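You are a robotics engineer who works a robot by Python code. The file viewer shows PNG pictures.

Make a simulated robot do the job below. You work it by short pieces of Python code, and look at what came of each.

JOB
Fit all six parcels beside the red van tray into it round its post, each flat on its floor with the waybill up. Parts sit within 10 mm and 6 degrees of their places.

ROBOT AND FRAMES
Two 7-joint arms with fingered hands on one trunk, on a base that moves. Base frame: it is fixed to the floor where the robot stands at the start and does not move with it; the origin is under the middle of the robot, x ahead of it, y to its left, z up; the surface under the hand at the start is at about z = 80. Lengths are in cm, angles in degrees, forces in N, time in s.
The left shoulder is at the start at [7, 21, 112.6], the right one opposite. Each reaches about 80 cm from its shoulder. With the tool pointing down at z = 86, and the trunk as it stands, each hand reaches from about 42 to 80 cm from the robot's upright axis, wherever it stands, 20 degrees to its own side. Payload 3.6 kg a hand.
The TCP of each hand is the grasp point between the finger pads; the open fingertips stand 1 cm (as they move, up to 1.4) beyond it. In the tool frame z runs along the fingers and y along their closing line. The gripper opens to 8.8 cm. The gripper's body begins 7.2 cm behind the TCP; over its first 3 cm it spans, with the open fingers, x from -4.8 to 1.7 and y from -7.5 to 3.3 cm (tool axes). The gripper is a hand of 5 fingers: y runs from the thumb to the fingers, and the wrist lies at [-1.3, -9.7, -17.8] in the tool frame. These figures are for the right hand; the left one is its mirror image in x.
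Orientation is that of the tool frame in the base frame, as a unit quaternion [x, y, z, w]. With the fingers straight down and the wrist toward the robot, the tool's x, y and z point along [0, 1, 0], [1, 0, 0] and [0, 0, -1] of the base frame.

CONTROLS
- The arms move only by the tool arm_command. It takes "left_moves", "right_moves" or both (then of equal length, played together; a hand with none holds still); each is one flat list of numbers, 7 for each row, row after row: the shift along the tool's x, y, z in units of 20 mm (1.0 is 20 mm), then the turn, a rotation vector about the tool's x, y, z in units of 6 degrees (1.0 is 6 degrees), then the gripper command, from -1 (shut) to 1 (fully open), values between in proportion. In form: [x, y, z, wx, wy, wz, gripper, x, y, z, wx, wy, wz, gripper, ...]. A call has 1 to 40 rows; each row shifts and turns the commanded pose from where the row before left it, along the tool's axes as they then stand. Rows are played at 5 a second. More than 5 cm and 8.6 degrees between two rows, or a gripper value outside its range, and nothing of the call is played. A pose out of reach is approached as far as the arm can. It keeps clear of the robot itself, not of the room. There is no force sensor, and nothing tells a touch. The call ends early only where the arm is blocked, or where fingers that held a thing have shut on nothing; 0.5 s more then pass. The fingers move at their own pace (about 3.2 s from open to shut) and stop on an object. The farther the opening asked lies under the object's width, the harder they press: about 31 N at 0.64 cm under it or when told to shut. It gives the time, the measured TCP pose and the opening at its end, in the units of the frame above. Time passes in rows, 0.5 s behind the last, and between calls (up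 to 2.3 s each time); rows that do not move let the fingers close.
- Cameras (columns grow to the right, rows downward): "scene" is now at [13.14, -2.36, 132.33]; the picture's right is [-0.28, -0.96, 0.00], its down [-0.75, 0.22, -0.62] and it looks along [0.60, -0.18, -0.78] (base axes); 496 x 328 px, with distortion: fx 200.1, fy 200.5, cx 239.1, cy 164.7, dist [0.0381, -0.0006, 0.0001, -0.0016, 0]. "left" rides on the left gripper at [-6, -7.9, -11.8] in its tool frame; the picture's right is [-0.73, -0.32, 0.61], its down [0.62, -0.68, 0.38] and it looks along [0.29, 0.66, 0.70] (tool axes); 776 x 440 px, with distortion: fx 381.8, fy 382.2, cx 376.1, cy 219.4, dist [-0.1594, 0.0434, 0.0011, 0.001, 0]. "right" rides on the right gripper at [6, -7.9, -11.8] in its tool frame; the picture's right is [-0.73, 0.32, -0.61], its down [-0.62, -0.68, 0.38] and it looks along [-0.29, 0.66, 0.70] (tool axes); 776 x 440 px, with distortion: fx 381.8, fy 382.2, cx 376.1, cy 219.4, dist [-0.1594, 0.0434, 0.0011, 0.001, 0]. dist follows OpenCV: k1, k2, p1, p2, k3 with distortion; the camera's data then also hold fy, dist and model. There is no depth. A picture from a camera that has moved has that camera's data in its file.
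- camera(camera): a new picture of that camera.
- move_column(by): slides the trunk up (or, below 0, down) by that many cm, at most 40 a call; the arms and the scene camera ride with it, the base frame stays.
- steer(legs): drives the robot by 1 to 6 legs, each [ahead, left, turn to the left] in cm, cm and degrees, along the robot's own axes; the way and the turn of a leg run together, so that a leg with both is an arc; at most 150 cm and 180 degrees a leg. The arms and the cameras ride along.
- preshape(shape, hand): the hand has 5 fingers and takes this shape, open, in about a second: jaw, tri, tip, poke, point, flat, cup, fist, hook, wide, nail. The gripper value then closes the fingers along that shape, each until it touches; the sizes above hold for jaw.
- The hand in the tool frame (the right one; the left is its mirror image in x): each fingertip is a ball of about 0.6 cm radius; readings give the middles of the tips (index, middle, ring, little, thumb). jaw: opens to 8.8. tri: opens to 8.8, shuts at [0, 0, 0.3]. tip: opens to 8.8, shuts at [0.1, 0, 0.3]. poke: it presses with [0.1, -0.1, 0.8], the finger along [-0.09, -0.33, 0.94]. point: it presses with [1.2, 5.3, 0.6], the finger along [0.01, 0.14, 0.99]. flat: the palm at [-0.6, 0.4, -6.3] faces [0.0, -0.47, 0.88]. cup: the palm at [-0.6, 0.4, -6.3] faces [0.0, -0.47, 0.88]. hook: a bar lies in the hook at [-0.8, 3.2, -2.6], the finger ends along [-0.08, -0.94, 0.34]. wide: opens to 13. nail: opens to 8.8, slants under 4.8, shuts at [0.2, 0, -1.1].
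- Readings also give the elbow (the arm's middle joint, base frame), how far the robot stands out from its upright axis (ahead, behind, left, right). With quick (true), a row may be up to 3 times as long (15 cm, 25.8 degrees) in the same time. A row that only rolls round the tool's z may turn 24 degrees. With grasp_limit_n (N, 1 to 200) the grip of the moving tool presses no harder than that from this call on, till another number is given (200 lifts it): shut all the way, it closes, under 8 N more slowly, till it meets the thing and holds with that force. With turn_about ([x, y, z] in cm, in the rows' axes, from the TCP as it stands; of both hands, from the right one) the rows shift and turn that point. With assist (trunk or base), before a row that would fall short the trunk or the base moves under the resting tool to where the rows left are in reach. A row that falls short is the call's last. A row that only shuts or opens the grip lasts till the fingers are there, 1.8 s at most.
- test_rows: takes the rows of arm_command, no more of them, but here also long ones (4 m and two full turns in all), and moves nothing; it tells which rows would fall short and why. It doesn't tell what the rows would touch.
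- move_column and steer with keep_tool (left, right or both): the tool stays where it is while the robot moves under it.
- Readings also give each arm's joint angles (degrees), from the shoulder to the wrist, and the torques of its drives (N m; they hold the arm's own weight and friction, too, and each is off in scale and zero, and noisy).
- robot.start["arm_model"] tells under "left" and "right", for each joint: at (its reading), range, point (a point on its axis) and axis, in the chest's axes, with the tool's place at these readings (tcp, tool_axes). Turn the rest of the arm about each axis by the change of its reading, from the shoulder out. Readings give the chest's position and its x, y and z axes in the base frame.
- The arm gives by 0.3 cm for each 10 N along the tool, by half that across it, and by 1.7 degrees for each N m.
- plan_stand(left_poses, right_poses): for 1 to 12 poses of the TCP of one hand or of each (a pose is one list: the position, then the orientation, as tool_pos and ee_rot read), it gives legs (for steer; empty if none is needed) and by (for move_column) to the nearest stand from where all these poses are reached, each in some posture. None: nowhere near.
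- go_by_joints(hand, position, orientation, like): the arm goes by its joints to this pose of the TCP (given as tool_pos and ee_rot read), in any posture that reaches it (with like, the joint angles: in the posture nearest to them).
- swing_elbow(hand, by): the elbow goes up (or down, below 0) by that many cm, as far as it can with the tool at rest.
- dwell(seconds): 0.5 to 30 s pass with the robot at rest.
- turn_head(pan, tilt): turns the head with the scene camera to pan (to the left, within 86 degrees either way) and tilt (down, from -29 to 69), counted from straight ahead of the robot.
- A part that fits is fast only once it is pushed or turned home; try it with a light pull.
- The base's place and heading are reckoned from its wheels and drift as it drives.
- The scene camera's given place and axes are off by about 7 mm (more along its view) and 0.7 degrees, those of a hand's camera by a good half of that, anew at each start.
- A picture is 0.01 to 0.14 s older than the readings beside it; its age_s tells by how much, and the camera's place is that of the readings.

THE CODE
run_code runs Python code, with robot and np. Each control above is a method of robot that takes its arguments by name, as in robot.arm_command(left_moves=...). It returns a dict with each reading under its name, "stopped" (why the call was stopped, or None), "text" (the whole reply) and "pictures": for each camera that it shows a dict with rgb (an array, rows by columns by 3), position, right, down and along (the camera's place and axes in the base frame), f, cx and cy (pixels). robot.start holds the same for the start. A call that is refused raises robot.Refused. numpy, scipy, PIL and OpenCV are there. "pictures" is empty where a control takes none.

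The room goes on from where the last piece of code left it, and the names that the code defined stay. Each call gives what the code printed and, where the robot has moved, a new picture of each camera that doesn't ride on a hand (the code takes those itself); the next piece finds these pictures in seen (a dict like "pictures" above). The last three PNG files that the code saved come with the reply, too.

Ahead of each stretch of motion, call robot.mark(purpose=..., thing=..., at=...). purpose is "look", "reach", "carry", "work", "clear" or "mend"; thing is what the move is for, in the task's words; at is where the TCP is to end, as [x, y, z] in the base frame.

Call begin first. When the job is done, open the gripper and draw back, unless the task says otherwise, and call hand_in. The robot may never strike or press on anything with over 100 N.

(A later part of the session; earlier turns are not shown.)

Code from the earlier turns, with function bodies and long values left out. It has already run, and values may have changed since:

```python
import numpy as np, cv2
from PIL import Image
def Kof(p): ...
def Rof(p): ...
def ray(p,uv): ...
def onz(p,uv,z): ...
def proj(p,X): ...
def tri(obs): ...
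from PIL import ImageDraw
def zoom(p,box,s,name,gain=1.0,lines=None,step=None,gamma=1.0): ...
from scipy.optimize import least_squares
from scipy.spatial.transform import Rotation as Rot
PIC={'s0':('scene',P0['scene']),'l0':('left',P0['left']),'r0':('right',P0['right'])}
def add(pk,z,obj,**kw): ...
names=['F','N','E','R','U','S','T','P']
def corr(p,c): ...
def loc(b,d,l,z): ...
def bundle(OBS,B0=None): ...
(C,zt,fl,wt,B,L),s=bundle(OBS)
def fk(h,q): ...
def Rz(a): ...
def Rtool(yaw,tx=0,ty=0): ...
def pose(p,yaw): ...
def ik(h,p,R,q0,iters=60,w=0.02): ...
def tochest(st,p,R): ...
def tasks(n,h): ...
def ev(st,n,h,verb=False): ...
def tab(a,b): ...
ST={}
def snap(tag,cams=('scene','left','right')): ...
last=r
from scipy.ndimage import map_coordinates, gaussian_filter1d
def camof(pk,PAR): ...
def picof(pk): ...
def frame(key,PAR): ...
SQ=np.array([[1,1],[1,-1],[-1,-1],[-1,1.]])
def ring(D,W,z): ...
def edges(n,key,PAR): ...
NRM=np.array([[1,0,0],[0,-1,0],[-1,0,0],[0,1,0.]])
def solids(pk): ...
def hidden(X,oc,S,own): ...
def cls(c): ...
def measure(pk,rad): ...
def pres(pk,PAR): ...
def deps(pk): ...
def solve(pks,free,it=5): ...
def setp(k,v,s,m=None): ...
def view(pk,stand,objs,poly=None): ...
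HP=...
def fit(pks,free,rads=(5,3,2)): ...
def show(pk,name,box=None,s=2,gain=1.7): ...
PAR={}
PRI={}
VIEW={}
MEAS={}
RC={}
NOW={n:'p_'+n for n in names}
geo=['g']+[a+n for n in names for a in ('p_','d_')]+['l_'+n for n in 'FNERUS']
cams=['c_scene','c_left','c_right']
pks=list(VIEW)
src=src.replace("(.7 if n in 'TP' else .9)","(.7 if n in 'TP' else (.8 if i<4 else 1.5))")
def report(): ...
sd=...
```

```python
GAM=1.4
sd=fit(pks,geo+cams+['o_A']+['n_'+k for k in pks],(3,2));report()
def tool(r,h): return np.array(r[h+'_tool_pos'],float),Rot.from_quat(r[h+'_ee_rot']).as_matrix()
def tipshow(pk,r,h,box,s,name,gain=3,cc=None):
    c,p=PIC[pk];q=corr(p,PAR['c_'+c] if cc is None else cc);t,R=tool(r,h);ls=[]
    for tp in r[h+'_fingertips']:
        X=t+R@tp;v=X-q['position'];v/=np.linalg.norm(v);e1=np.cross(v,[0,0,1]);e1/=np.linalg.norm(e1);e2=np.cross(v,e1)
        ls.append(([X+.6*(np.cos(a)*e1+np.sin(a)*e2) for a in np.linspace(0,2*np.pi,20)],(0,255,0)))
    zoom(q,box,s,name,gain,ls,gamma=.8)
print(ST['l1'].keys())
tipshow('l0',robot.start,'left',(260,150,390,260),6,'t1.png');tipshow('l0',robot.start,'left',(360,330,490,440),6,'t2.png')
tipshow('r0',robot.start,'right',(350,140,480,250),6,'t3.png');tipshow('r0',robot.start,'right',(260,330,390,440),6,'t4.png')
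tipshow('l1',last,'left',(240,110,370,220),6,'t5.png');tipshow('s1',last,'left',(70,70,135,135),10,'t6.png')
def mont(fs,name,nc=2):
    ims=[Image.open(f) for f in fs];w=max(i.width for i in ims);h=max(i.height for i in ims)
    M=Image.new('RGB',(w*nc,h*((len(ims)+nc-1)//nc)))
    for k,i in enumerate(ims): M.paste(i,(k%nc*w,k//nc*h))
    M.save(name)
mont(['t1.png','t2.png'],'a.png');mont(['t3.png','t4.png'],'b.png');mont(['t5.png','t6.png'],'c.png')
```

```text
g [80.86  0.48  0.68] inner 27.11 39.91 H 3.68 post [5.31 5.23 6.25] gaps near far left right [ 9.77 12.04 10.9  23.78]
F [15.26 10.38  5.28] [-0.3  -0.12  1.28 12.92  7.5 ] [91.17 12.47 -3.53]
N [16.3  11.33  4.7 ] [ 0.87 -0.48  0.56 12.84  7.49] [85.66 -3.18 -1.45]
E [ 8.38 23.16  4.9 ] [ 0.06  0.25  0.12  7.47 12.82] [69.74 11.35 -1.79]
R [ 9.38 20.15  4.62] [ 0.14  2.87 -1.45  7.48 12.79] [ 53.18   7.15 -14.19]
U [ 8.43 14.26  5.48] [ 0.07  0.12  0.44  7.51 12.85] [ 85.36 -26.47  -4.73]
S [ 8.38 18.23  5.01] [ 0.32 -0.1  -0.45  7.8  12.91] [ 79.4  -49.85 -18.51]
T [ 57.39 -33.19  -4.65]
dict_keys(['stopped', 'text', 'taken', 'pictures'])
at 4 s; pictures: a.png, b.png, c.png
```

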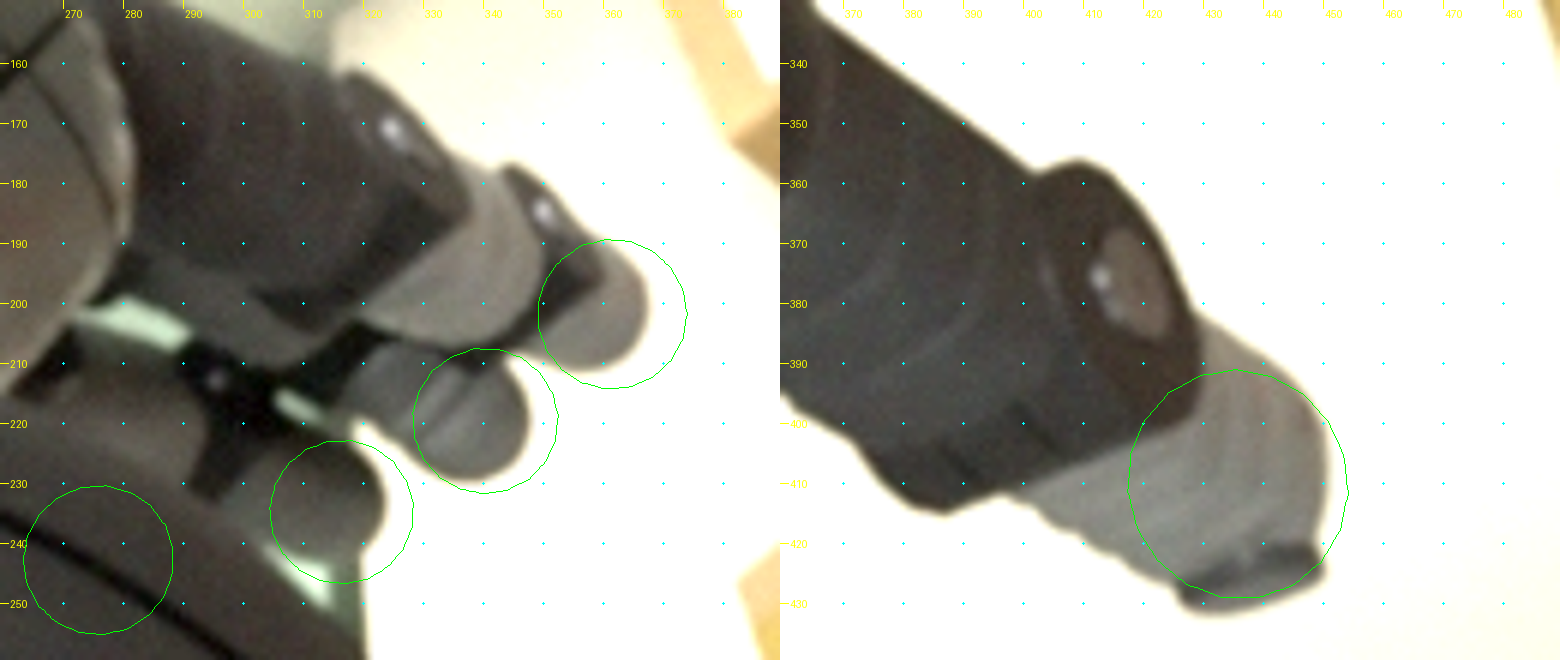

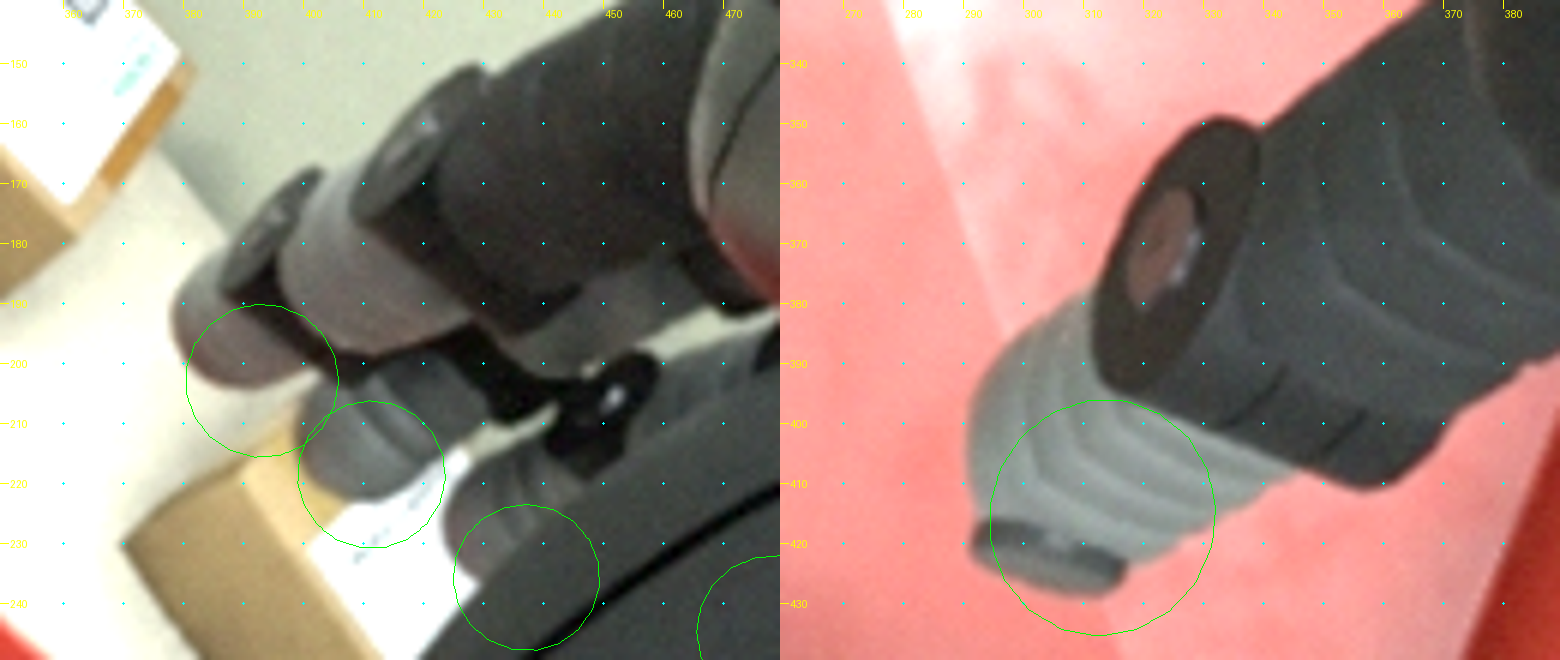

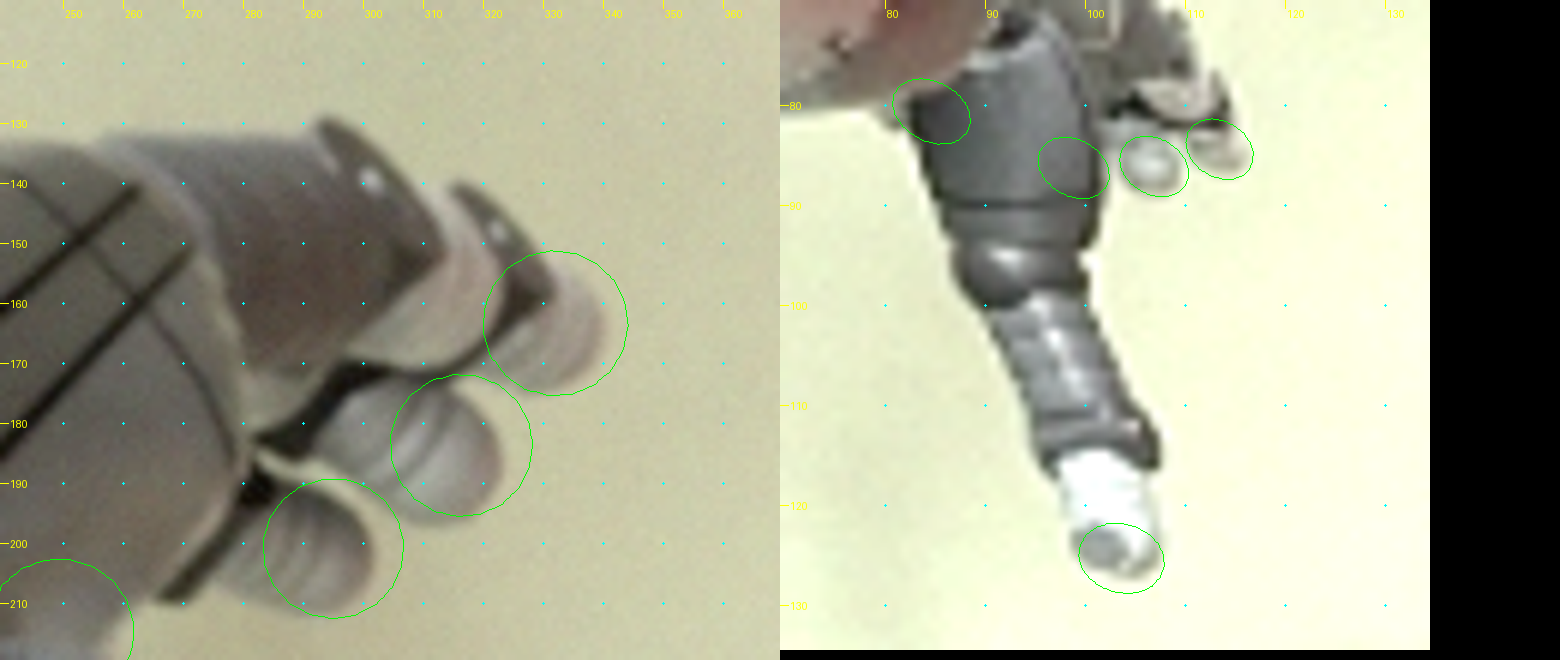

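```python
def regauge(st):
    s=PAR['o_'+st].copy();c0=np.array([60,-20,0.])
    for k in PAR:
        if k.startswith('p_'):
            PAR[k][:2]=(Rz(-s[2])@(np.r_[PAR[k][:2]-s[:2],0]-c0)+c0)[:2];PAR[k][2]-=s[2]
        if k.startswith('o_'):
            PAR[k][:2]=(Rz(-s[2])@np.r_[PAR[k][:2]-s[:2],0])[:2];PAR[k][2]-=s[2]
regauge('A')
GR={'left':1.,'right':1.}
def state(h,r=None):
    t,R=tool(r or last,h)
    f=lambda v:Rot.from_matrix(Rtool(*v).T@R).as_rotvec()
    y0=np.degrees(np.arctan2(R[1,1],R[0,1]))
    return np.r_[t,least_squares(f,[y0,0,0]).x,GR[h]]
def traj(h,wps,smooth=True,start=None):
    # wps: (pos,(yaw,tx,ty) or yaw,grip or None,cm per row)
    S=[state(h) if start is None else start];Tm=[0]
    for p,o,g,v in wps:
        o=[o,0,0] if np.isscalar(o) else o
        s=np.r_[p,o,S[-1][6] if g is None else g];d=s-S[-1]
        Tm.append(Tm[-1]+max(np.linalg.norm(d[:3])/v,np.linalg.norm(d[3:6])/8.,.3));S.append(s)
    n=int(np.ceil(Tm[-1]));S=np.array(S);tt=np.linspace(0,Tm[-1],n+1)
    X=np.stack([np.interp(tt,Tm,S[:,i]) for i in range(7)],1)
    if smooth:
        X=np.r_[X[:1],X[:1],X,X[-1:],X[-1:]];X=(X[:-2]+X[1:-1]+X[2:])/3
    return X
def rows(X):
    out=[]
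    for a,b in zip(X[:-1],X[1:]):
        Ra,Rb=Rtool(*a[3:6]),Rtool(*b[3:6])
        out+=[*(Ra.T@(b[:3]-a[:3])/2),*(np.degrees(Rot.from_matrix(Ra.T@Rb).as_rotvec())/6),np.clip(b[6],-1,1)]
    return [round(float(v),4) for v in out]
def brief(h):
    print(h,'t',last['t'],'stopped',last['stopped'],state(h),'w',last[h+'_width'],'q',last[h+'_joint angles'],'elbow',last[h+'_elbow']);print('  tips',last[h+'_fingertips'],'tau',last[h+'_joint torques'],'chest',last['chest position'])
def play(test=False,kw={},**X):
    global last
    n=max(len(x) for x in X.values());X={h:np.r_[x,np.repeat(x[-1:],n-len(x),0)] for h,x in X.items()}
    a={h+'_moves':rows(x) for h,x in X.items()}
    if test: r=robot.test_rows(**a);print(n-1,r['text']);return r
    last=robot.arm_command(**a,**kw)
    for h in X: GR[h]=X[h][-1,6];print('aim',X[h][-1]);brief(h)
    if last['stopped']: print(last['text'])
pN=PAR['p_N'];print(pN)
X=traj('left',[(loc(pN,-.2,0,90),pN[2]-90,1,3.5)])
play(test=True,left=X)
```

```text
[86.11 -3.31 -1.52]
11 every row is in reach
left fingertips at the last pose, as now bent (base frame): [[85.2, -10.2, 91.0], [86.6, -10.1, 90.9], [88.0, -10.1, 91.1], [89.5, -9.5, 92.8], [86.1, 3.8, 91.2]]
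at 4 s; pictures: scene
```

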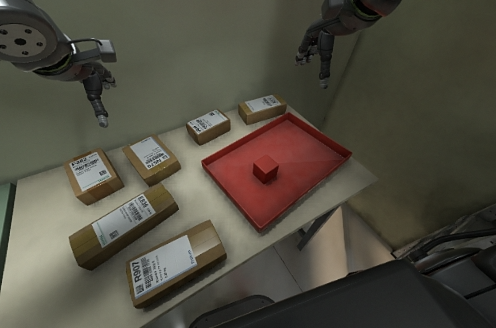

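```python
play(left=X)
RD={}
def look(tag,stand='A',objs=None):
    snap(tag);RD[tag]=last
    for c in 'slr': view(c+tag,stand,objs or NOW)
look('2')
for k in ('s2','l2','r2'): measure(k,6)
show('l2','a.png');show('s2','b.png',(50,60,370,320),4,1.3)
```

```text
aim [ 85.91  -3.3   90.   -91.52   0.     0.     1.  ]
left t 7.0 stopped None [ 85.98  -3.23  89.99 -91.72  -0.23   0.     1.  ] w 12.99 q [83.9, 35.8, -88.3, 69.8, 108.1, -55.4, -38.6] elbow [70.36, 30.53, 110.15]
  tips [[-0.43, 6.96, -1.17], [0.97, 7.19, -1.09], [2.26, 7.08, -1.39], [3.91, 6.56, -3.34], [0.01, -7.13, -1.26]] tau [17.15, 0.76, 6.52, 1.01, 0.17, 0.16, 0.01] chest [24.33, 12.54, 112.67]
at 7 s; pictures: scene, a.png, b.png
```

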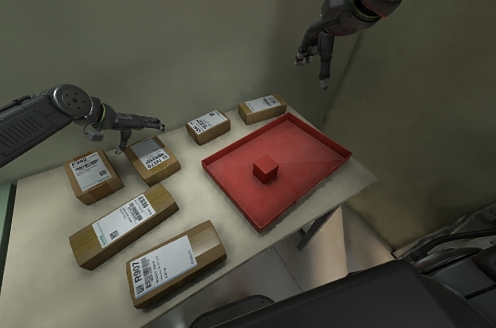

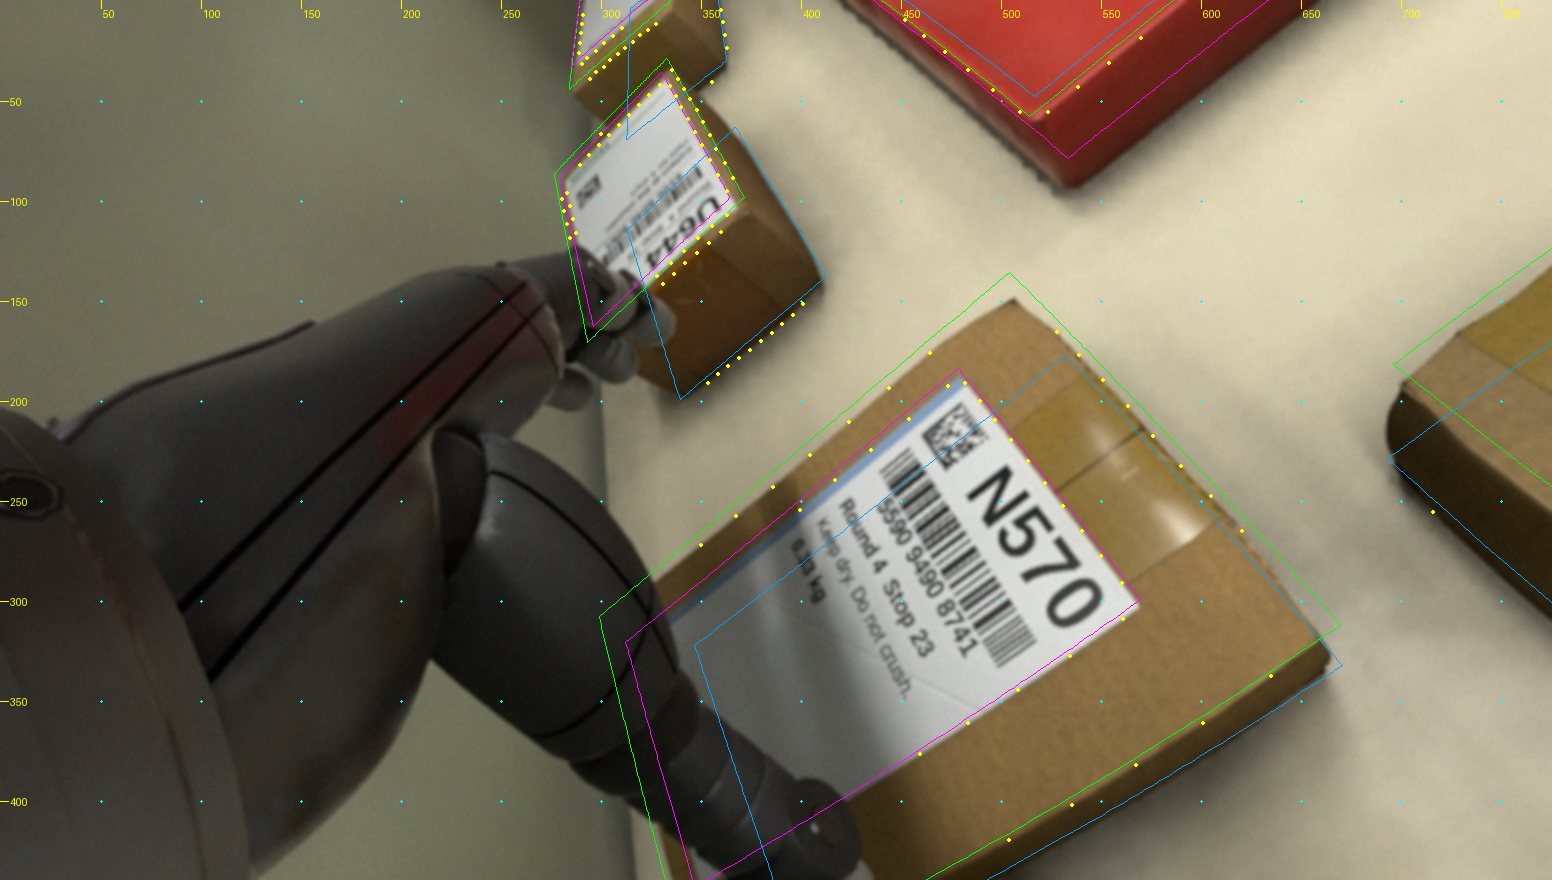

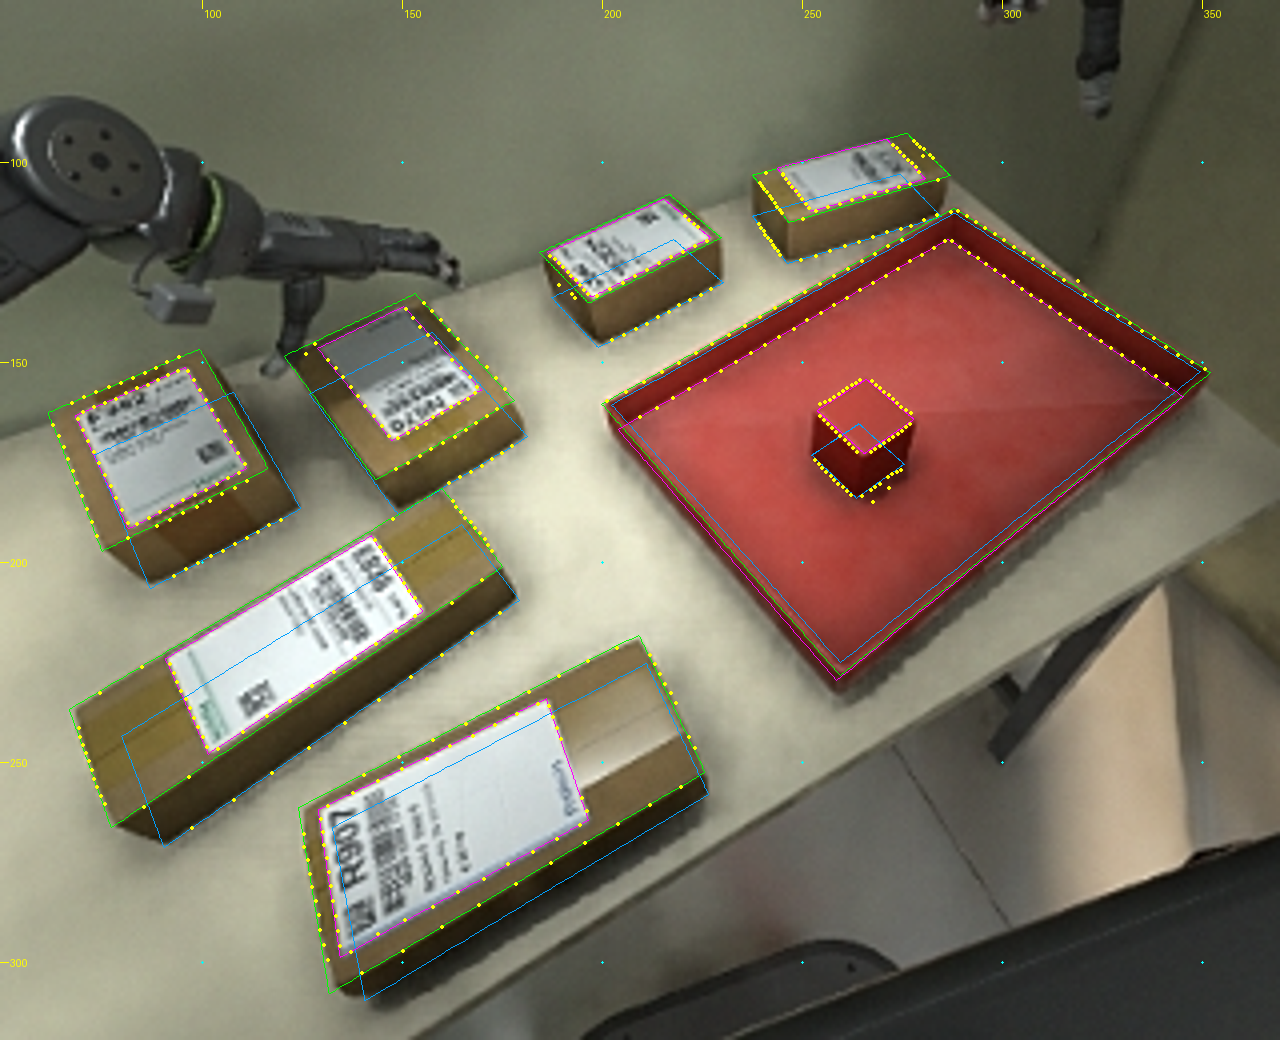

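```python
TIPS=[('l0',robot.start,'left',{0:(357,200),1:(337,219),2:(313,233.5),4:(433,409)},3.5),('r0',robot.start,'right',{0:(389,193),1:(410,212),2:(434,227),4:(309,407)},3.5)]
setp('tip',[0.],[.12])
def tipres(PAR):
    out=[]
    for pk,r,h,ob,sg in TIPS:
        c,p=PIC[pk];q=corr(p,PAR['c_'+c]);t,R=tool(r,h)
        uv=proj(q,[t+R@(np.array(r[h+'_fingertips'][i])+[0,0,PAR['tip'][0]]) for i in ob])
        out.append(((uv-np.array(list(ob.values())))/sg).ravel())
    lab=np.array([sorted(PAR['l_'+n][3:]) for n in 'FNERUS'])
    out.append(((lab-lab.mean(0))/.03).ravel())
    out.append([(PAR['p_P'][2]-PAR['p_T'][2])/.05])
    return np.concatenate(out)
src=src.replace("        for k,o in zip(free,off):\n            m,s=PRI[k]","""        r=tipres(PAR);J=np.zeros((len(r),N))
        for k,o in zip(free,off):
            if k[:2] in ('c_','l_') or k in ('tip','p_P','p_T'):
                for j in range(len(PAR[k])):
                    PAR[k][j]+=1e-4;J[:,o+j]=(tipres(PAR)-r)/1e-4;PAR[k][j]-=1e-4
        Hs+=J.T@J;g+=J.T@r
        for k,o in zip(free,off):\n            m,s=PRI[k]""")
# model error in close views: widen sigma by 0.4 mm at the object
src=src.replace("out.append((n,i,w,(.45 if i>=8 else (.7 if n in 'TP' else (.8 if i<4 else 1.5)))))","out.append((n,i,w,np.hypot((.45 if i>=8 else (.7 if n in 'TP' else (.8 if i<4 else 1.5))),(.015 if i>=8 else .05)*q['f']/np.linalg.norm(oc-mid))))")
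exec(src)
fit(['l2'],['c_left','n_l2'],(9,6))
pks=['s0','l0','r0','s1','l1','r1','l2','r2']
def allfit(extra=[],rads=(5,3,2)):
    return fit(pks,geo+cams+['tip','o_0']+['n_'+k for k in pks]+extra,rads)
sd=allfit();report()
for k in cams+['g','tip','o_0','n_l2','n_l1','n_r1','n_r2','p_N','p_T']: print(k,PAR[k],sd[k])
print(tipres(PAR))
show('l2','a.png')
```

```text
g [80.2   0.41  0.62] inner 27.55 40.45 H 3.8 post [5.35 5.29 6.29] gaps near far left right [ 9.98 12.21 11.07 24.09]
F [15.39 10.49  5.4 ] [-0.33 -0.12  1.29 13.    7.58] [91.85 12.5  -3.65]
N [16.44 11.47  4.79] [ 0.86 -0.5   0.72 12.99  7.57] [86.28 -3.32 -1.64]
E [ 8.48 23.44  4.98] [ 0.07  0.24  0.01  7.58 12.99] [70.2  11.44 -1.86]
R [ 9.49 20.42  4.7 ] [ 0.13  2.92 -1.47  7.58 12.98] [ 53.43   7.19 -14.29]
U [ 8.54 14.43  5.55] [ 0.05  0.13  0.5   7.58 12.99] [ 85.92 -26.88  -4.9 ]
S [ 8.46 18.44  5.08] [ 0.2  -0.08 -0.37  7.59 13.  ] [ 79.81 -50.5  -18.67]
T [ 57.59 -33.6   -4.77]
c_scene [-0.42 -0.32 -1.52 -0.21 -0.25 -0.14] [0.17 0.18 0.17 0.14 0.14 0.14]
c_left [ 0.23  0.07 -0.04  0.24  0.07 -0.  ] [0.09 0.08 0.13 0.12 0.11 0.12]
c_right [ 0.15  0.47  0.44  0.08 -0.14  0.05] [0.1  0.09 0.14 0.14 0.12 0.11]
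g [80.2   0.41  0.62] [0.19 0.07 0.03]
tip [-0.04] [0.11]
o_0 [ 0.17  0.07 -0.1 ] [0.1  0.1  0.09]
n_l2 [-0.03 -0.01 -0.04  0.01  0.02  0.05] [0.06 0.07 0.06 0.09 0.08 0.08]
n_l1 [ 0.04  0.01  0.06  0.02 -0.02 -0.02] [0.06 0.06 0.05 0.08 0.08 0.07]
n_r1 [ 0.01  0.02 -0.    0.02 -0.04  0.02] [0.06 0.06 0.05 0.07 0.07 0.07]
n_r2 [ 0.01  0.02 -0.01  0.02 -0.03  0.02] [0.06 0.06 0.05 0.07 0.07 0.07]
p_N [86.28 -3.32 -1.64] [0.11 0.08 0.29]
p_T [ 57.59 -33.6   -4.77] [0.1  0.12 0.15]
[ 0.52  0.23  0.21 -0.1   0.23  0.11 -0.2   0.11  0.49  0.53 -0.24 -0.33  0.34  0.34 -0.06 -0.14  0.09  0.15 -0.24 -0.08 -0.18 -0.11  0.02 -0.34
  0.05 -0.    0.25  0.38 -0.  ]
at 7 s; pictures: a.png
```

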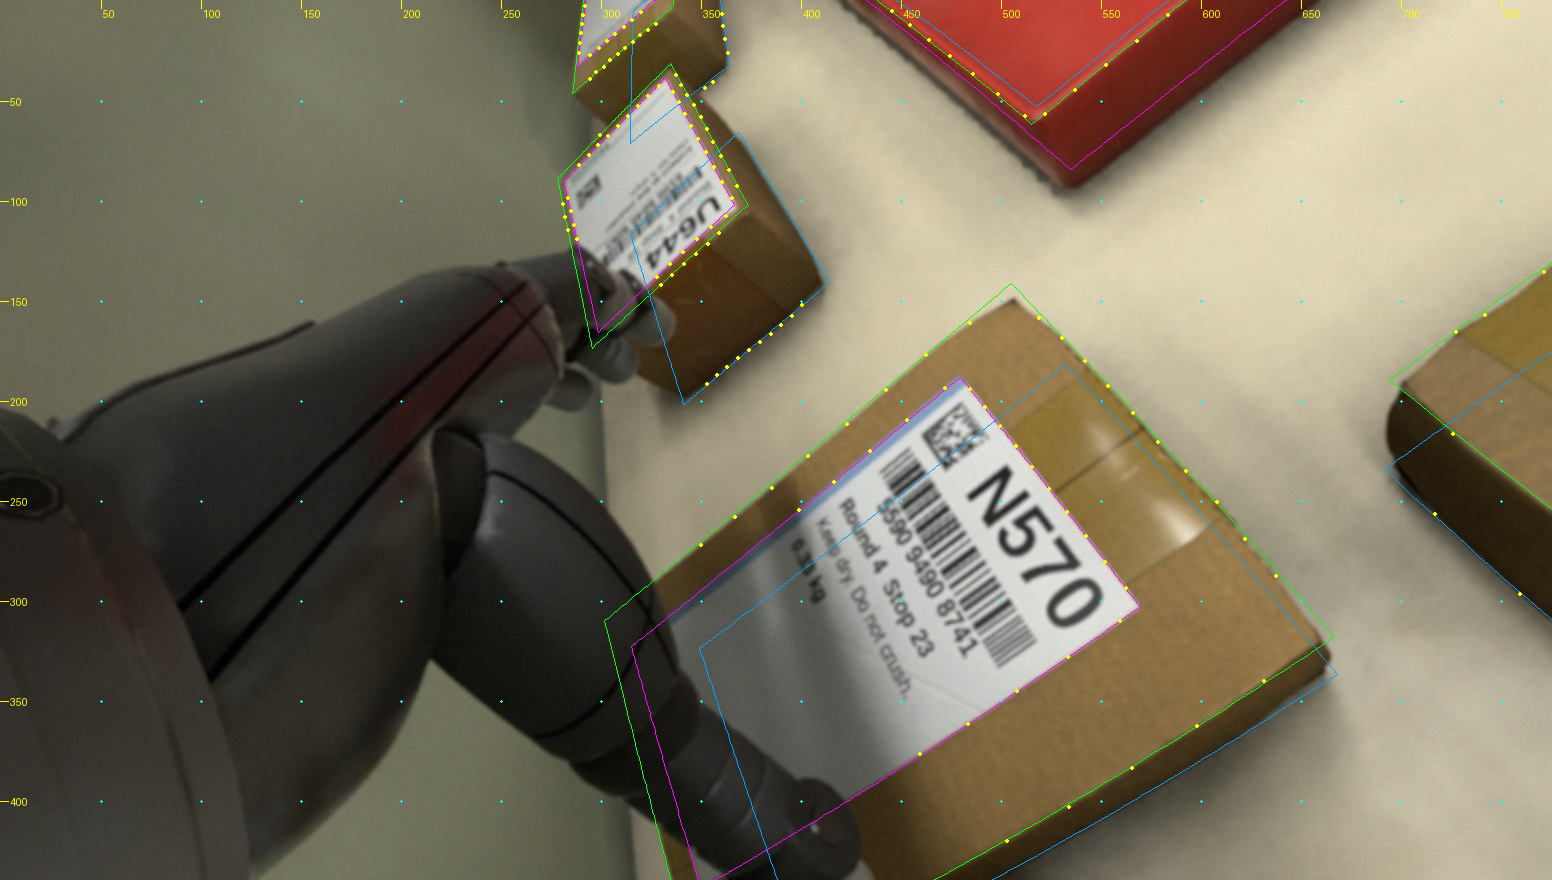

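```python
def gw(w): return 2*w/13-1
def hold(X,g,n=1):
    e=X[-1].copy();e[6]=g;return np.r_[X,[e]*n]
pN=PAR['p_N']
X=traj('left',[(loc(pN,-.25,0,83.5),pN[2]-90,1,2.2)])
X=hold(X,1,1);X=hold(X,gw(10.5),2)
play(left=X)
look('3')
for k in ('s3','l3'): measure(k,6)
show('l3','a.png');zoom(PIC['s3'][1],(90,110,200,200),10,'b.png',1.5)
```

```text
aim [ 86.03  -3.31  83.5  -91.64   0.     0.     0.62]
left t 11.4 stopped None [ 85.91  -3.46  84.77 -91.49  -3.08   0.96   0.62] w 11.03 q [77.4, 34.7, -88.1, 66.3, 109.5, -48.8, -45.2] elbow [70.02, 30.21, 106.76]
  tips [[-0.44, 5.72, -0.44], [0.9, 6.51, -0.4], [2.31, 5.96, -0.45], [3.63, 5.51, -2.04], [-0.09, -5.84, -0.38]] tau [1.7, 1.06, -4.46, -0.39, -1.88, -2.22, -0.19] chest [23.99, 12.77, 112.63]
at 11 s; pictures: scene, a.png, b.png
```

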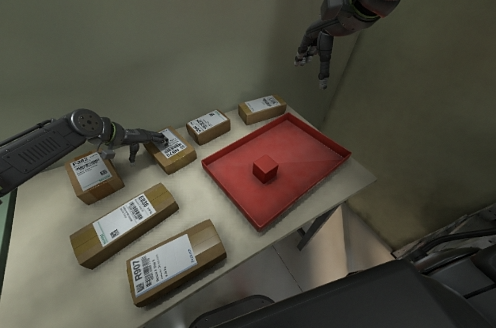

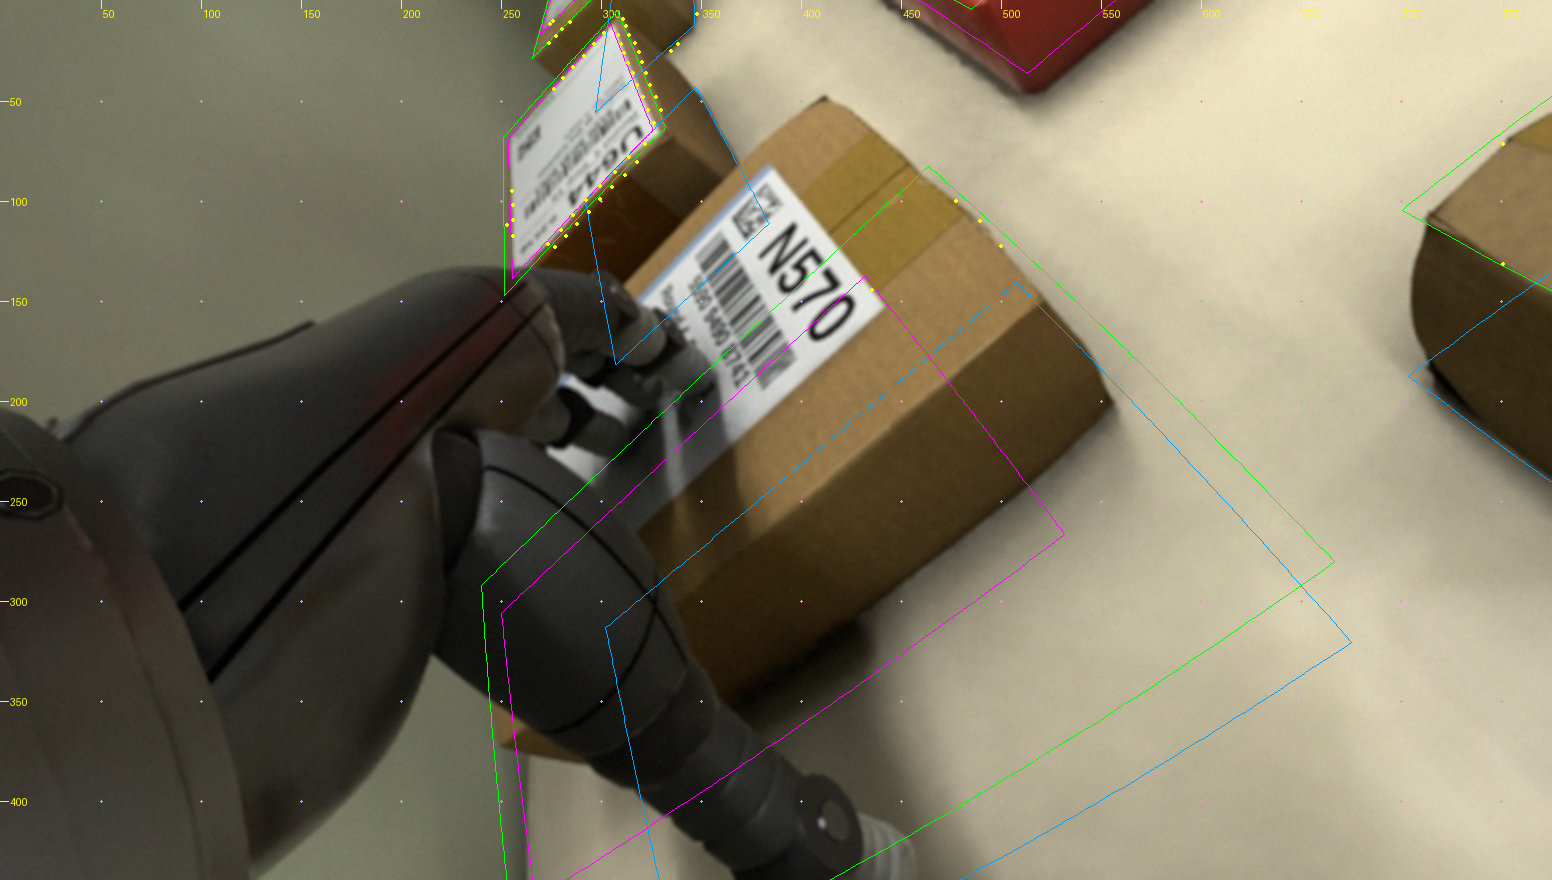

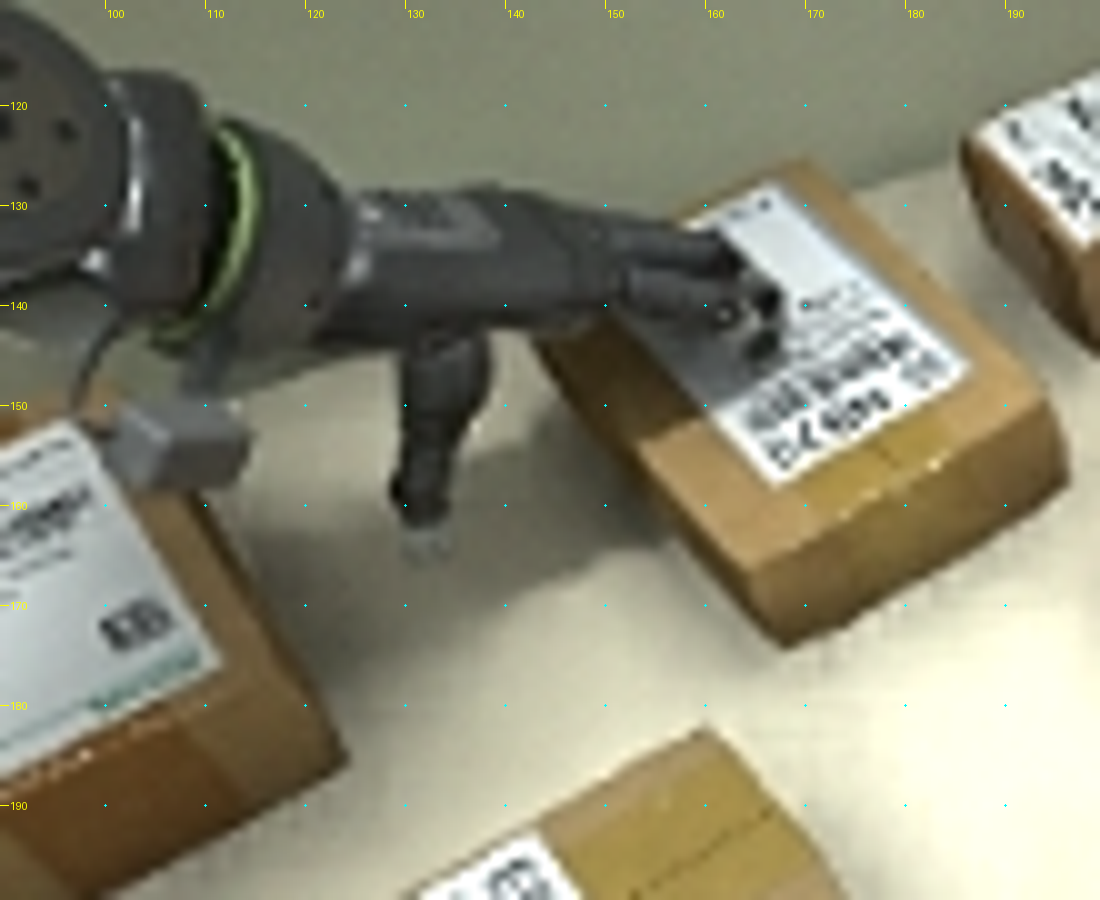

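```python
q=picof('l3');zt=PAR['g'][0];H=PAR['d_N'][2]
a=onz(q,(770/2-.5,165/2-.5),zt+H);b=onz(q,(885/2-.5,303/2-.5),zt+H)
print(a,b,np.linalg.norm(a-b))
q=picof('s3');c=[onz(q,(90+u/10-.5,110+v/10-.5),zt+H) for u,v in ((775,183),(972,368),(775,487))];print(c)
yaw=np.degrees(np.arctan2(*(c[0]-c[1])[[1,0]]))-PAR['l_N'][2]
m=(a+b)/2;ctr=m-Rz(yaw)@[PAR['l_N'][0]+6.5,PAR['l_N'][1],0]
setp('p_N2',[ctr[0],ctr[1],yaw],[3,3,10]);NOW['N']='p_N2'
for c in 'slr': view(c+'3','A',NOW)
print(PAR['p_N2'])
sd=fit(['s3','l3','r3'],['p_N2','n_s3','n_l3','n_r3'],(8,5,3,2));print(PAR['p_N2'],sd['p_N2'],PAR['n_l3'])
show('l3','a.png');show('s3','b.png',(50,60,370,320),4,1.3);show('r3','c.png')
```

```text
[ 80.56 -13.9   84.99] [80.6  -6.46 84.99] 7.439192153769146
[array([ 93.58, -14.18,  84.99]), array([ 80.83, -14.06,  84.99]), array([80.66, -6.49, 84.99])]
[73.24 -9.51 -1.24]
[72.99 -9.27 -2.92] [0.17 0.33 2.94] [-0.08 -0.02  0.01  0.06  0.03  0.04]
at 11 s; pictures: a.png, b.png, c.png
```

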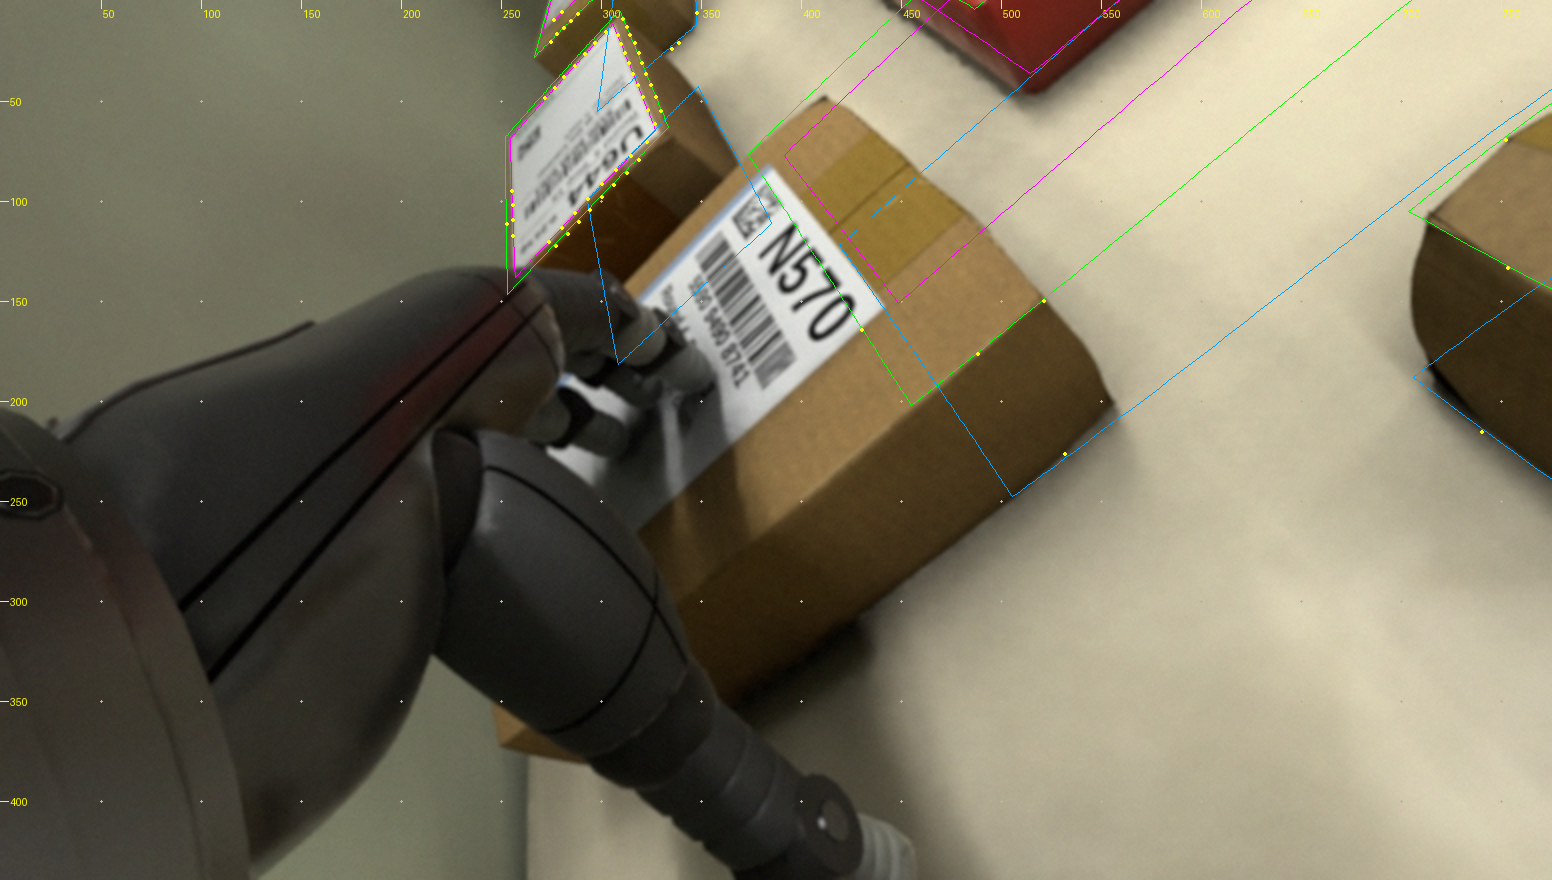

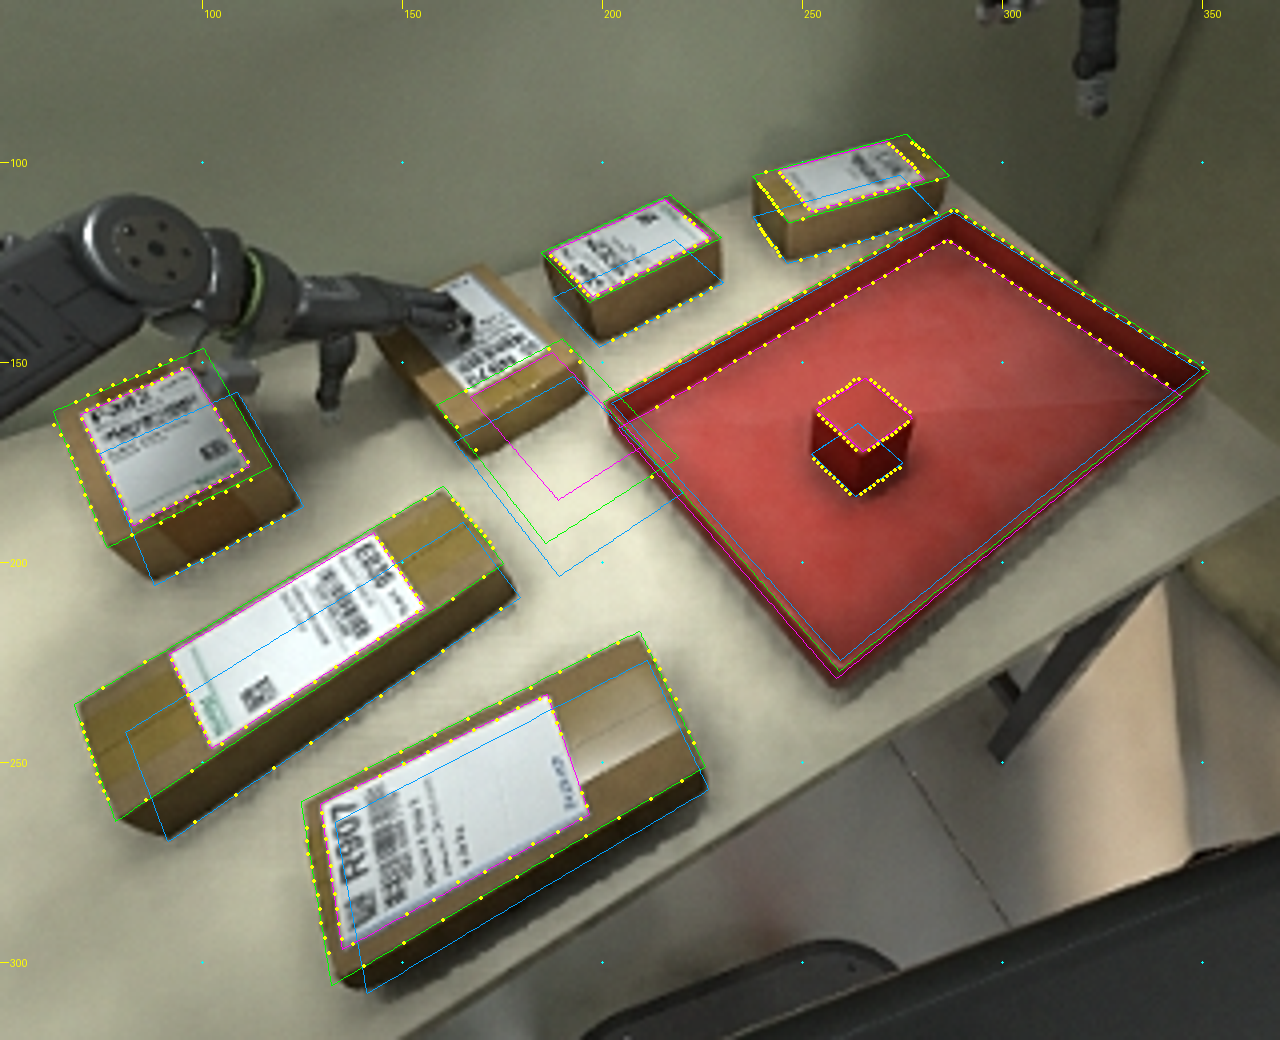

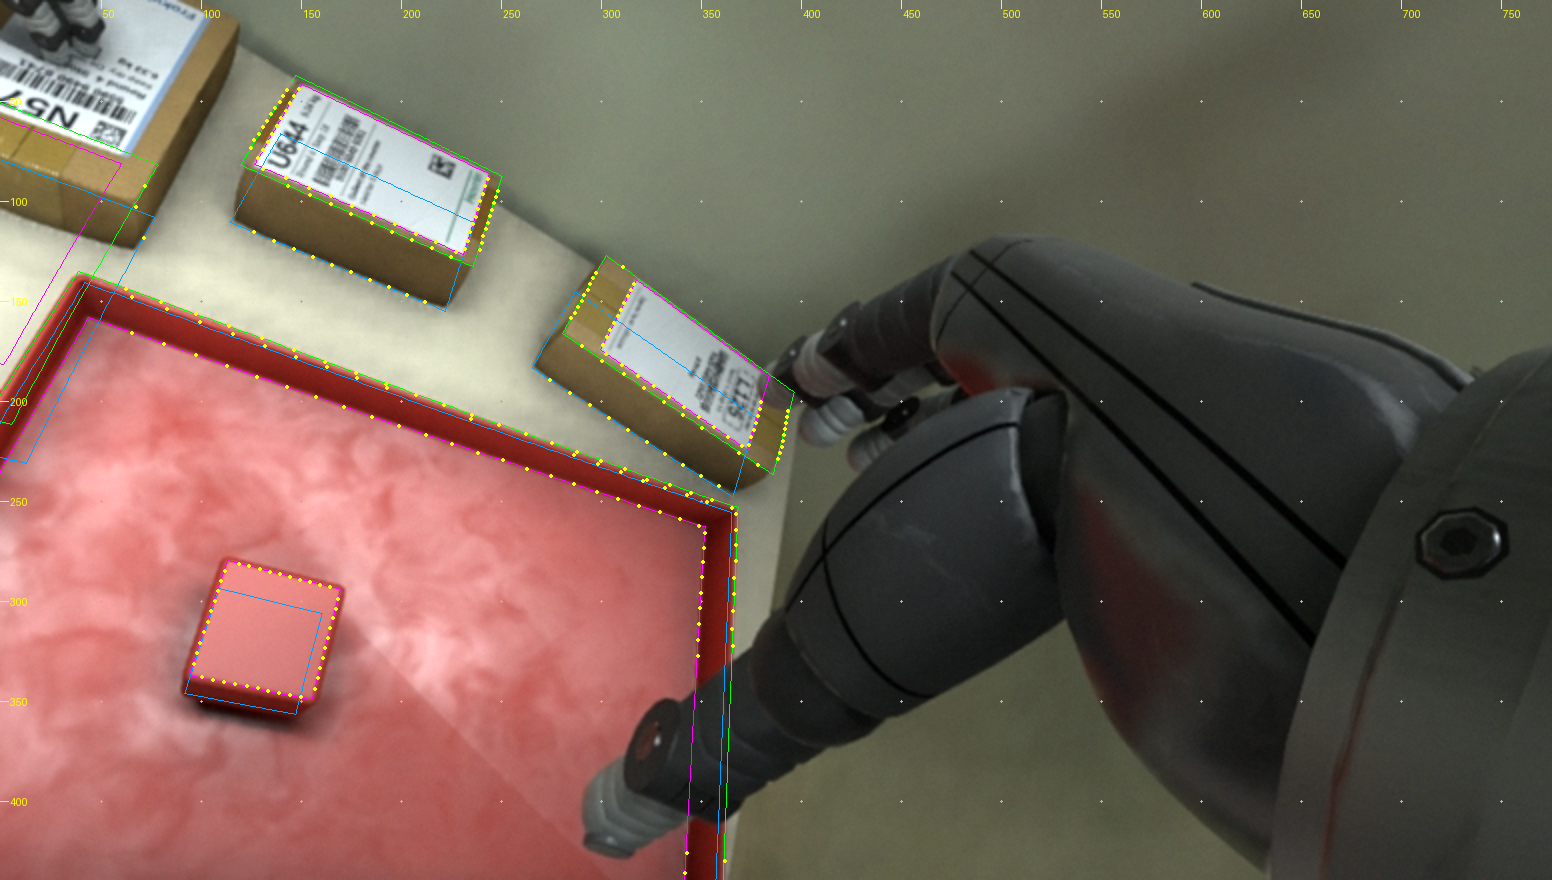

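```python
ctr=m-Rz(yaw)@[PAR['l_N'][0]-6.5,PAR['l_N'][1],0]
setp('p_N2',[ctr[0],ctr[1],yaw],[3,3,10])
sd=fit(['s3','l3','r3'],['p_N2','n_s3','n_l3','n_r3'],(8,5,3,2));print(PAR['p_N2'],sd['p_N2'],PAR['n_l3'])
pN=PAR['p_N2'];assert abs(pN[0]-86.2)<.7 and abs(pN[1]+9.7)<.7
CMD={'left':X[-1].copy()}
robot.mark(purpose='mend',thing='parcel N570',at=[float(pN[0]),float(pN[1]),83.6])
X=traj('left',[(CMD['left'][:3]+[0,0,2.6],-91.64,.8,1.3),(loc(pN,-.25,0,86.1),pN[2]-90,1,2.5)],start=CMD['left'])
play(left=X)
look('4')
p_old=PAR['p_N2'].copy()
sd=fit(['s4','l4','r4'],['p_N2','n_s4','n_l4','n_r4'],(8,5,3,2));print(p_old,PAR['p_N2'],sd['p_N2'],PAR['n_l4'])
show('l4','a.png')
```

```text
[86.33 -9.77 -1.38] [0.02 0.02 0.21] [-0.07 -0.01  0.    0.05  0.04  0.03]
aim [ 86.08  -9.77  86.1  -91.38   0.     0.     1.  ]
left t 13.3 stopped None [ 85.84  -9.91  86.13 -91.26   0.23   0.11   1.  ] w 12.91 q [81.5, 22.0, -90.4, 54.2, 109.2, -52.4, -41.6] elbow [69.65, 23.1, 108.56]
  tips [[-0.55, 7.08, -1.13], [0.98, 7.07, -1.08], [2.26, 7.11, -1.47], [3.77, 6.5, -3.11], [-0.02, -7.07, -1.42]] tau [17.63, 0.31, 5.56, 0.77, 0.1, 0.31, -0.1] chest [24.34, 12.44, 112.59]
[86.33 -9.77 -1.38] [86.34 -9.77 -1.23] [0.02 0.03 0.28] [-0.   -0.   -0.08 -0.05  0.01 -0.03]
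at 13 s; pictures: scene, a.png
```

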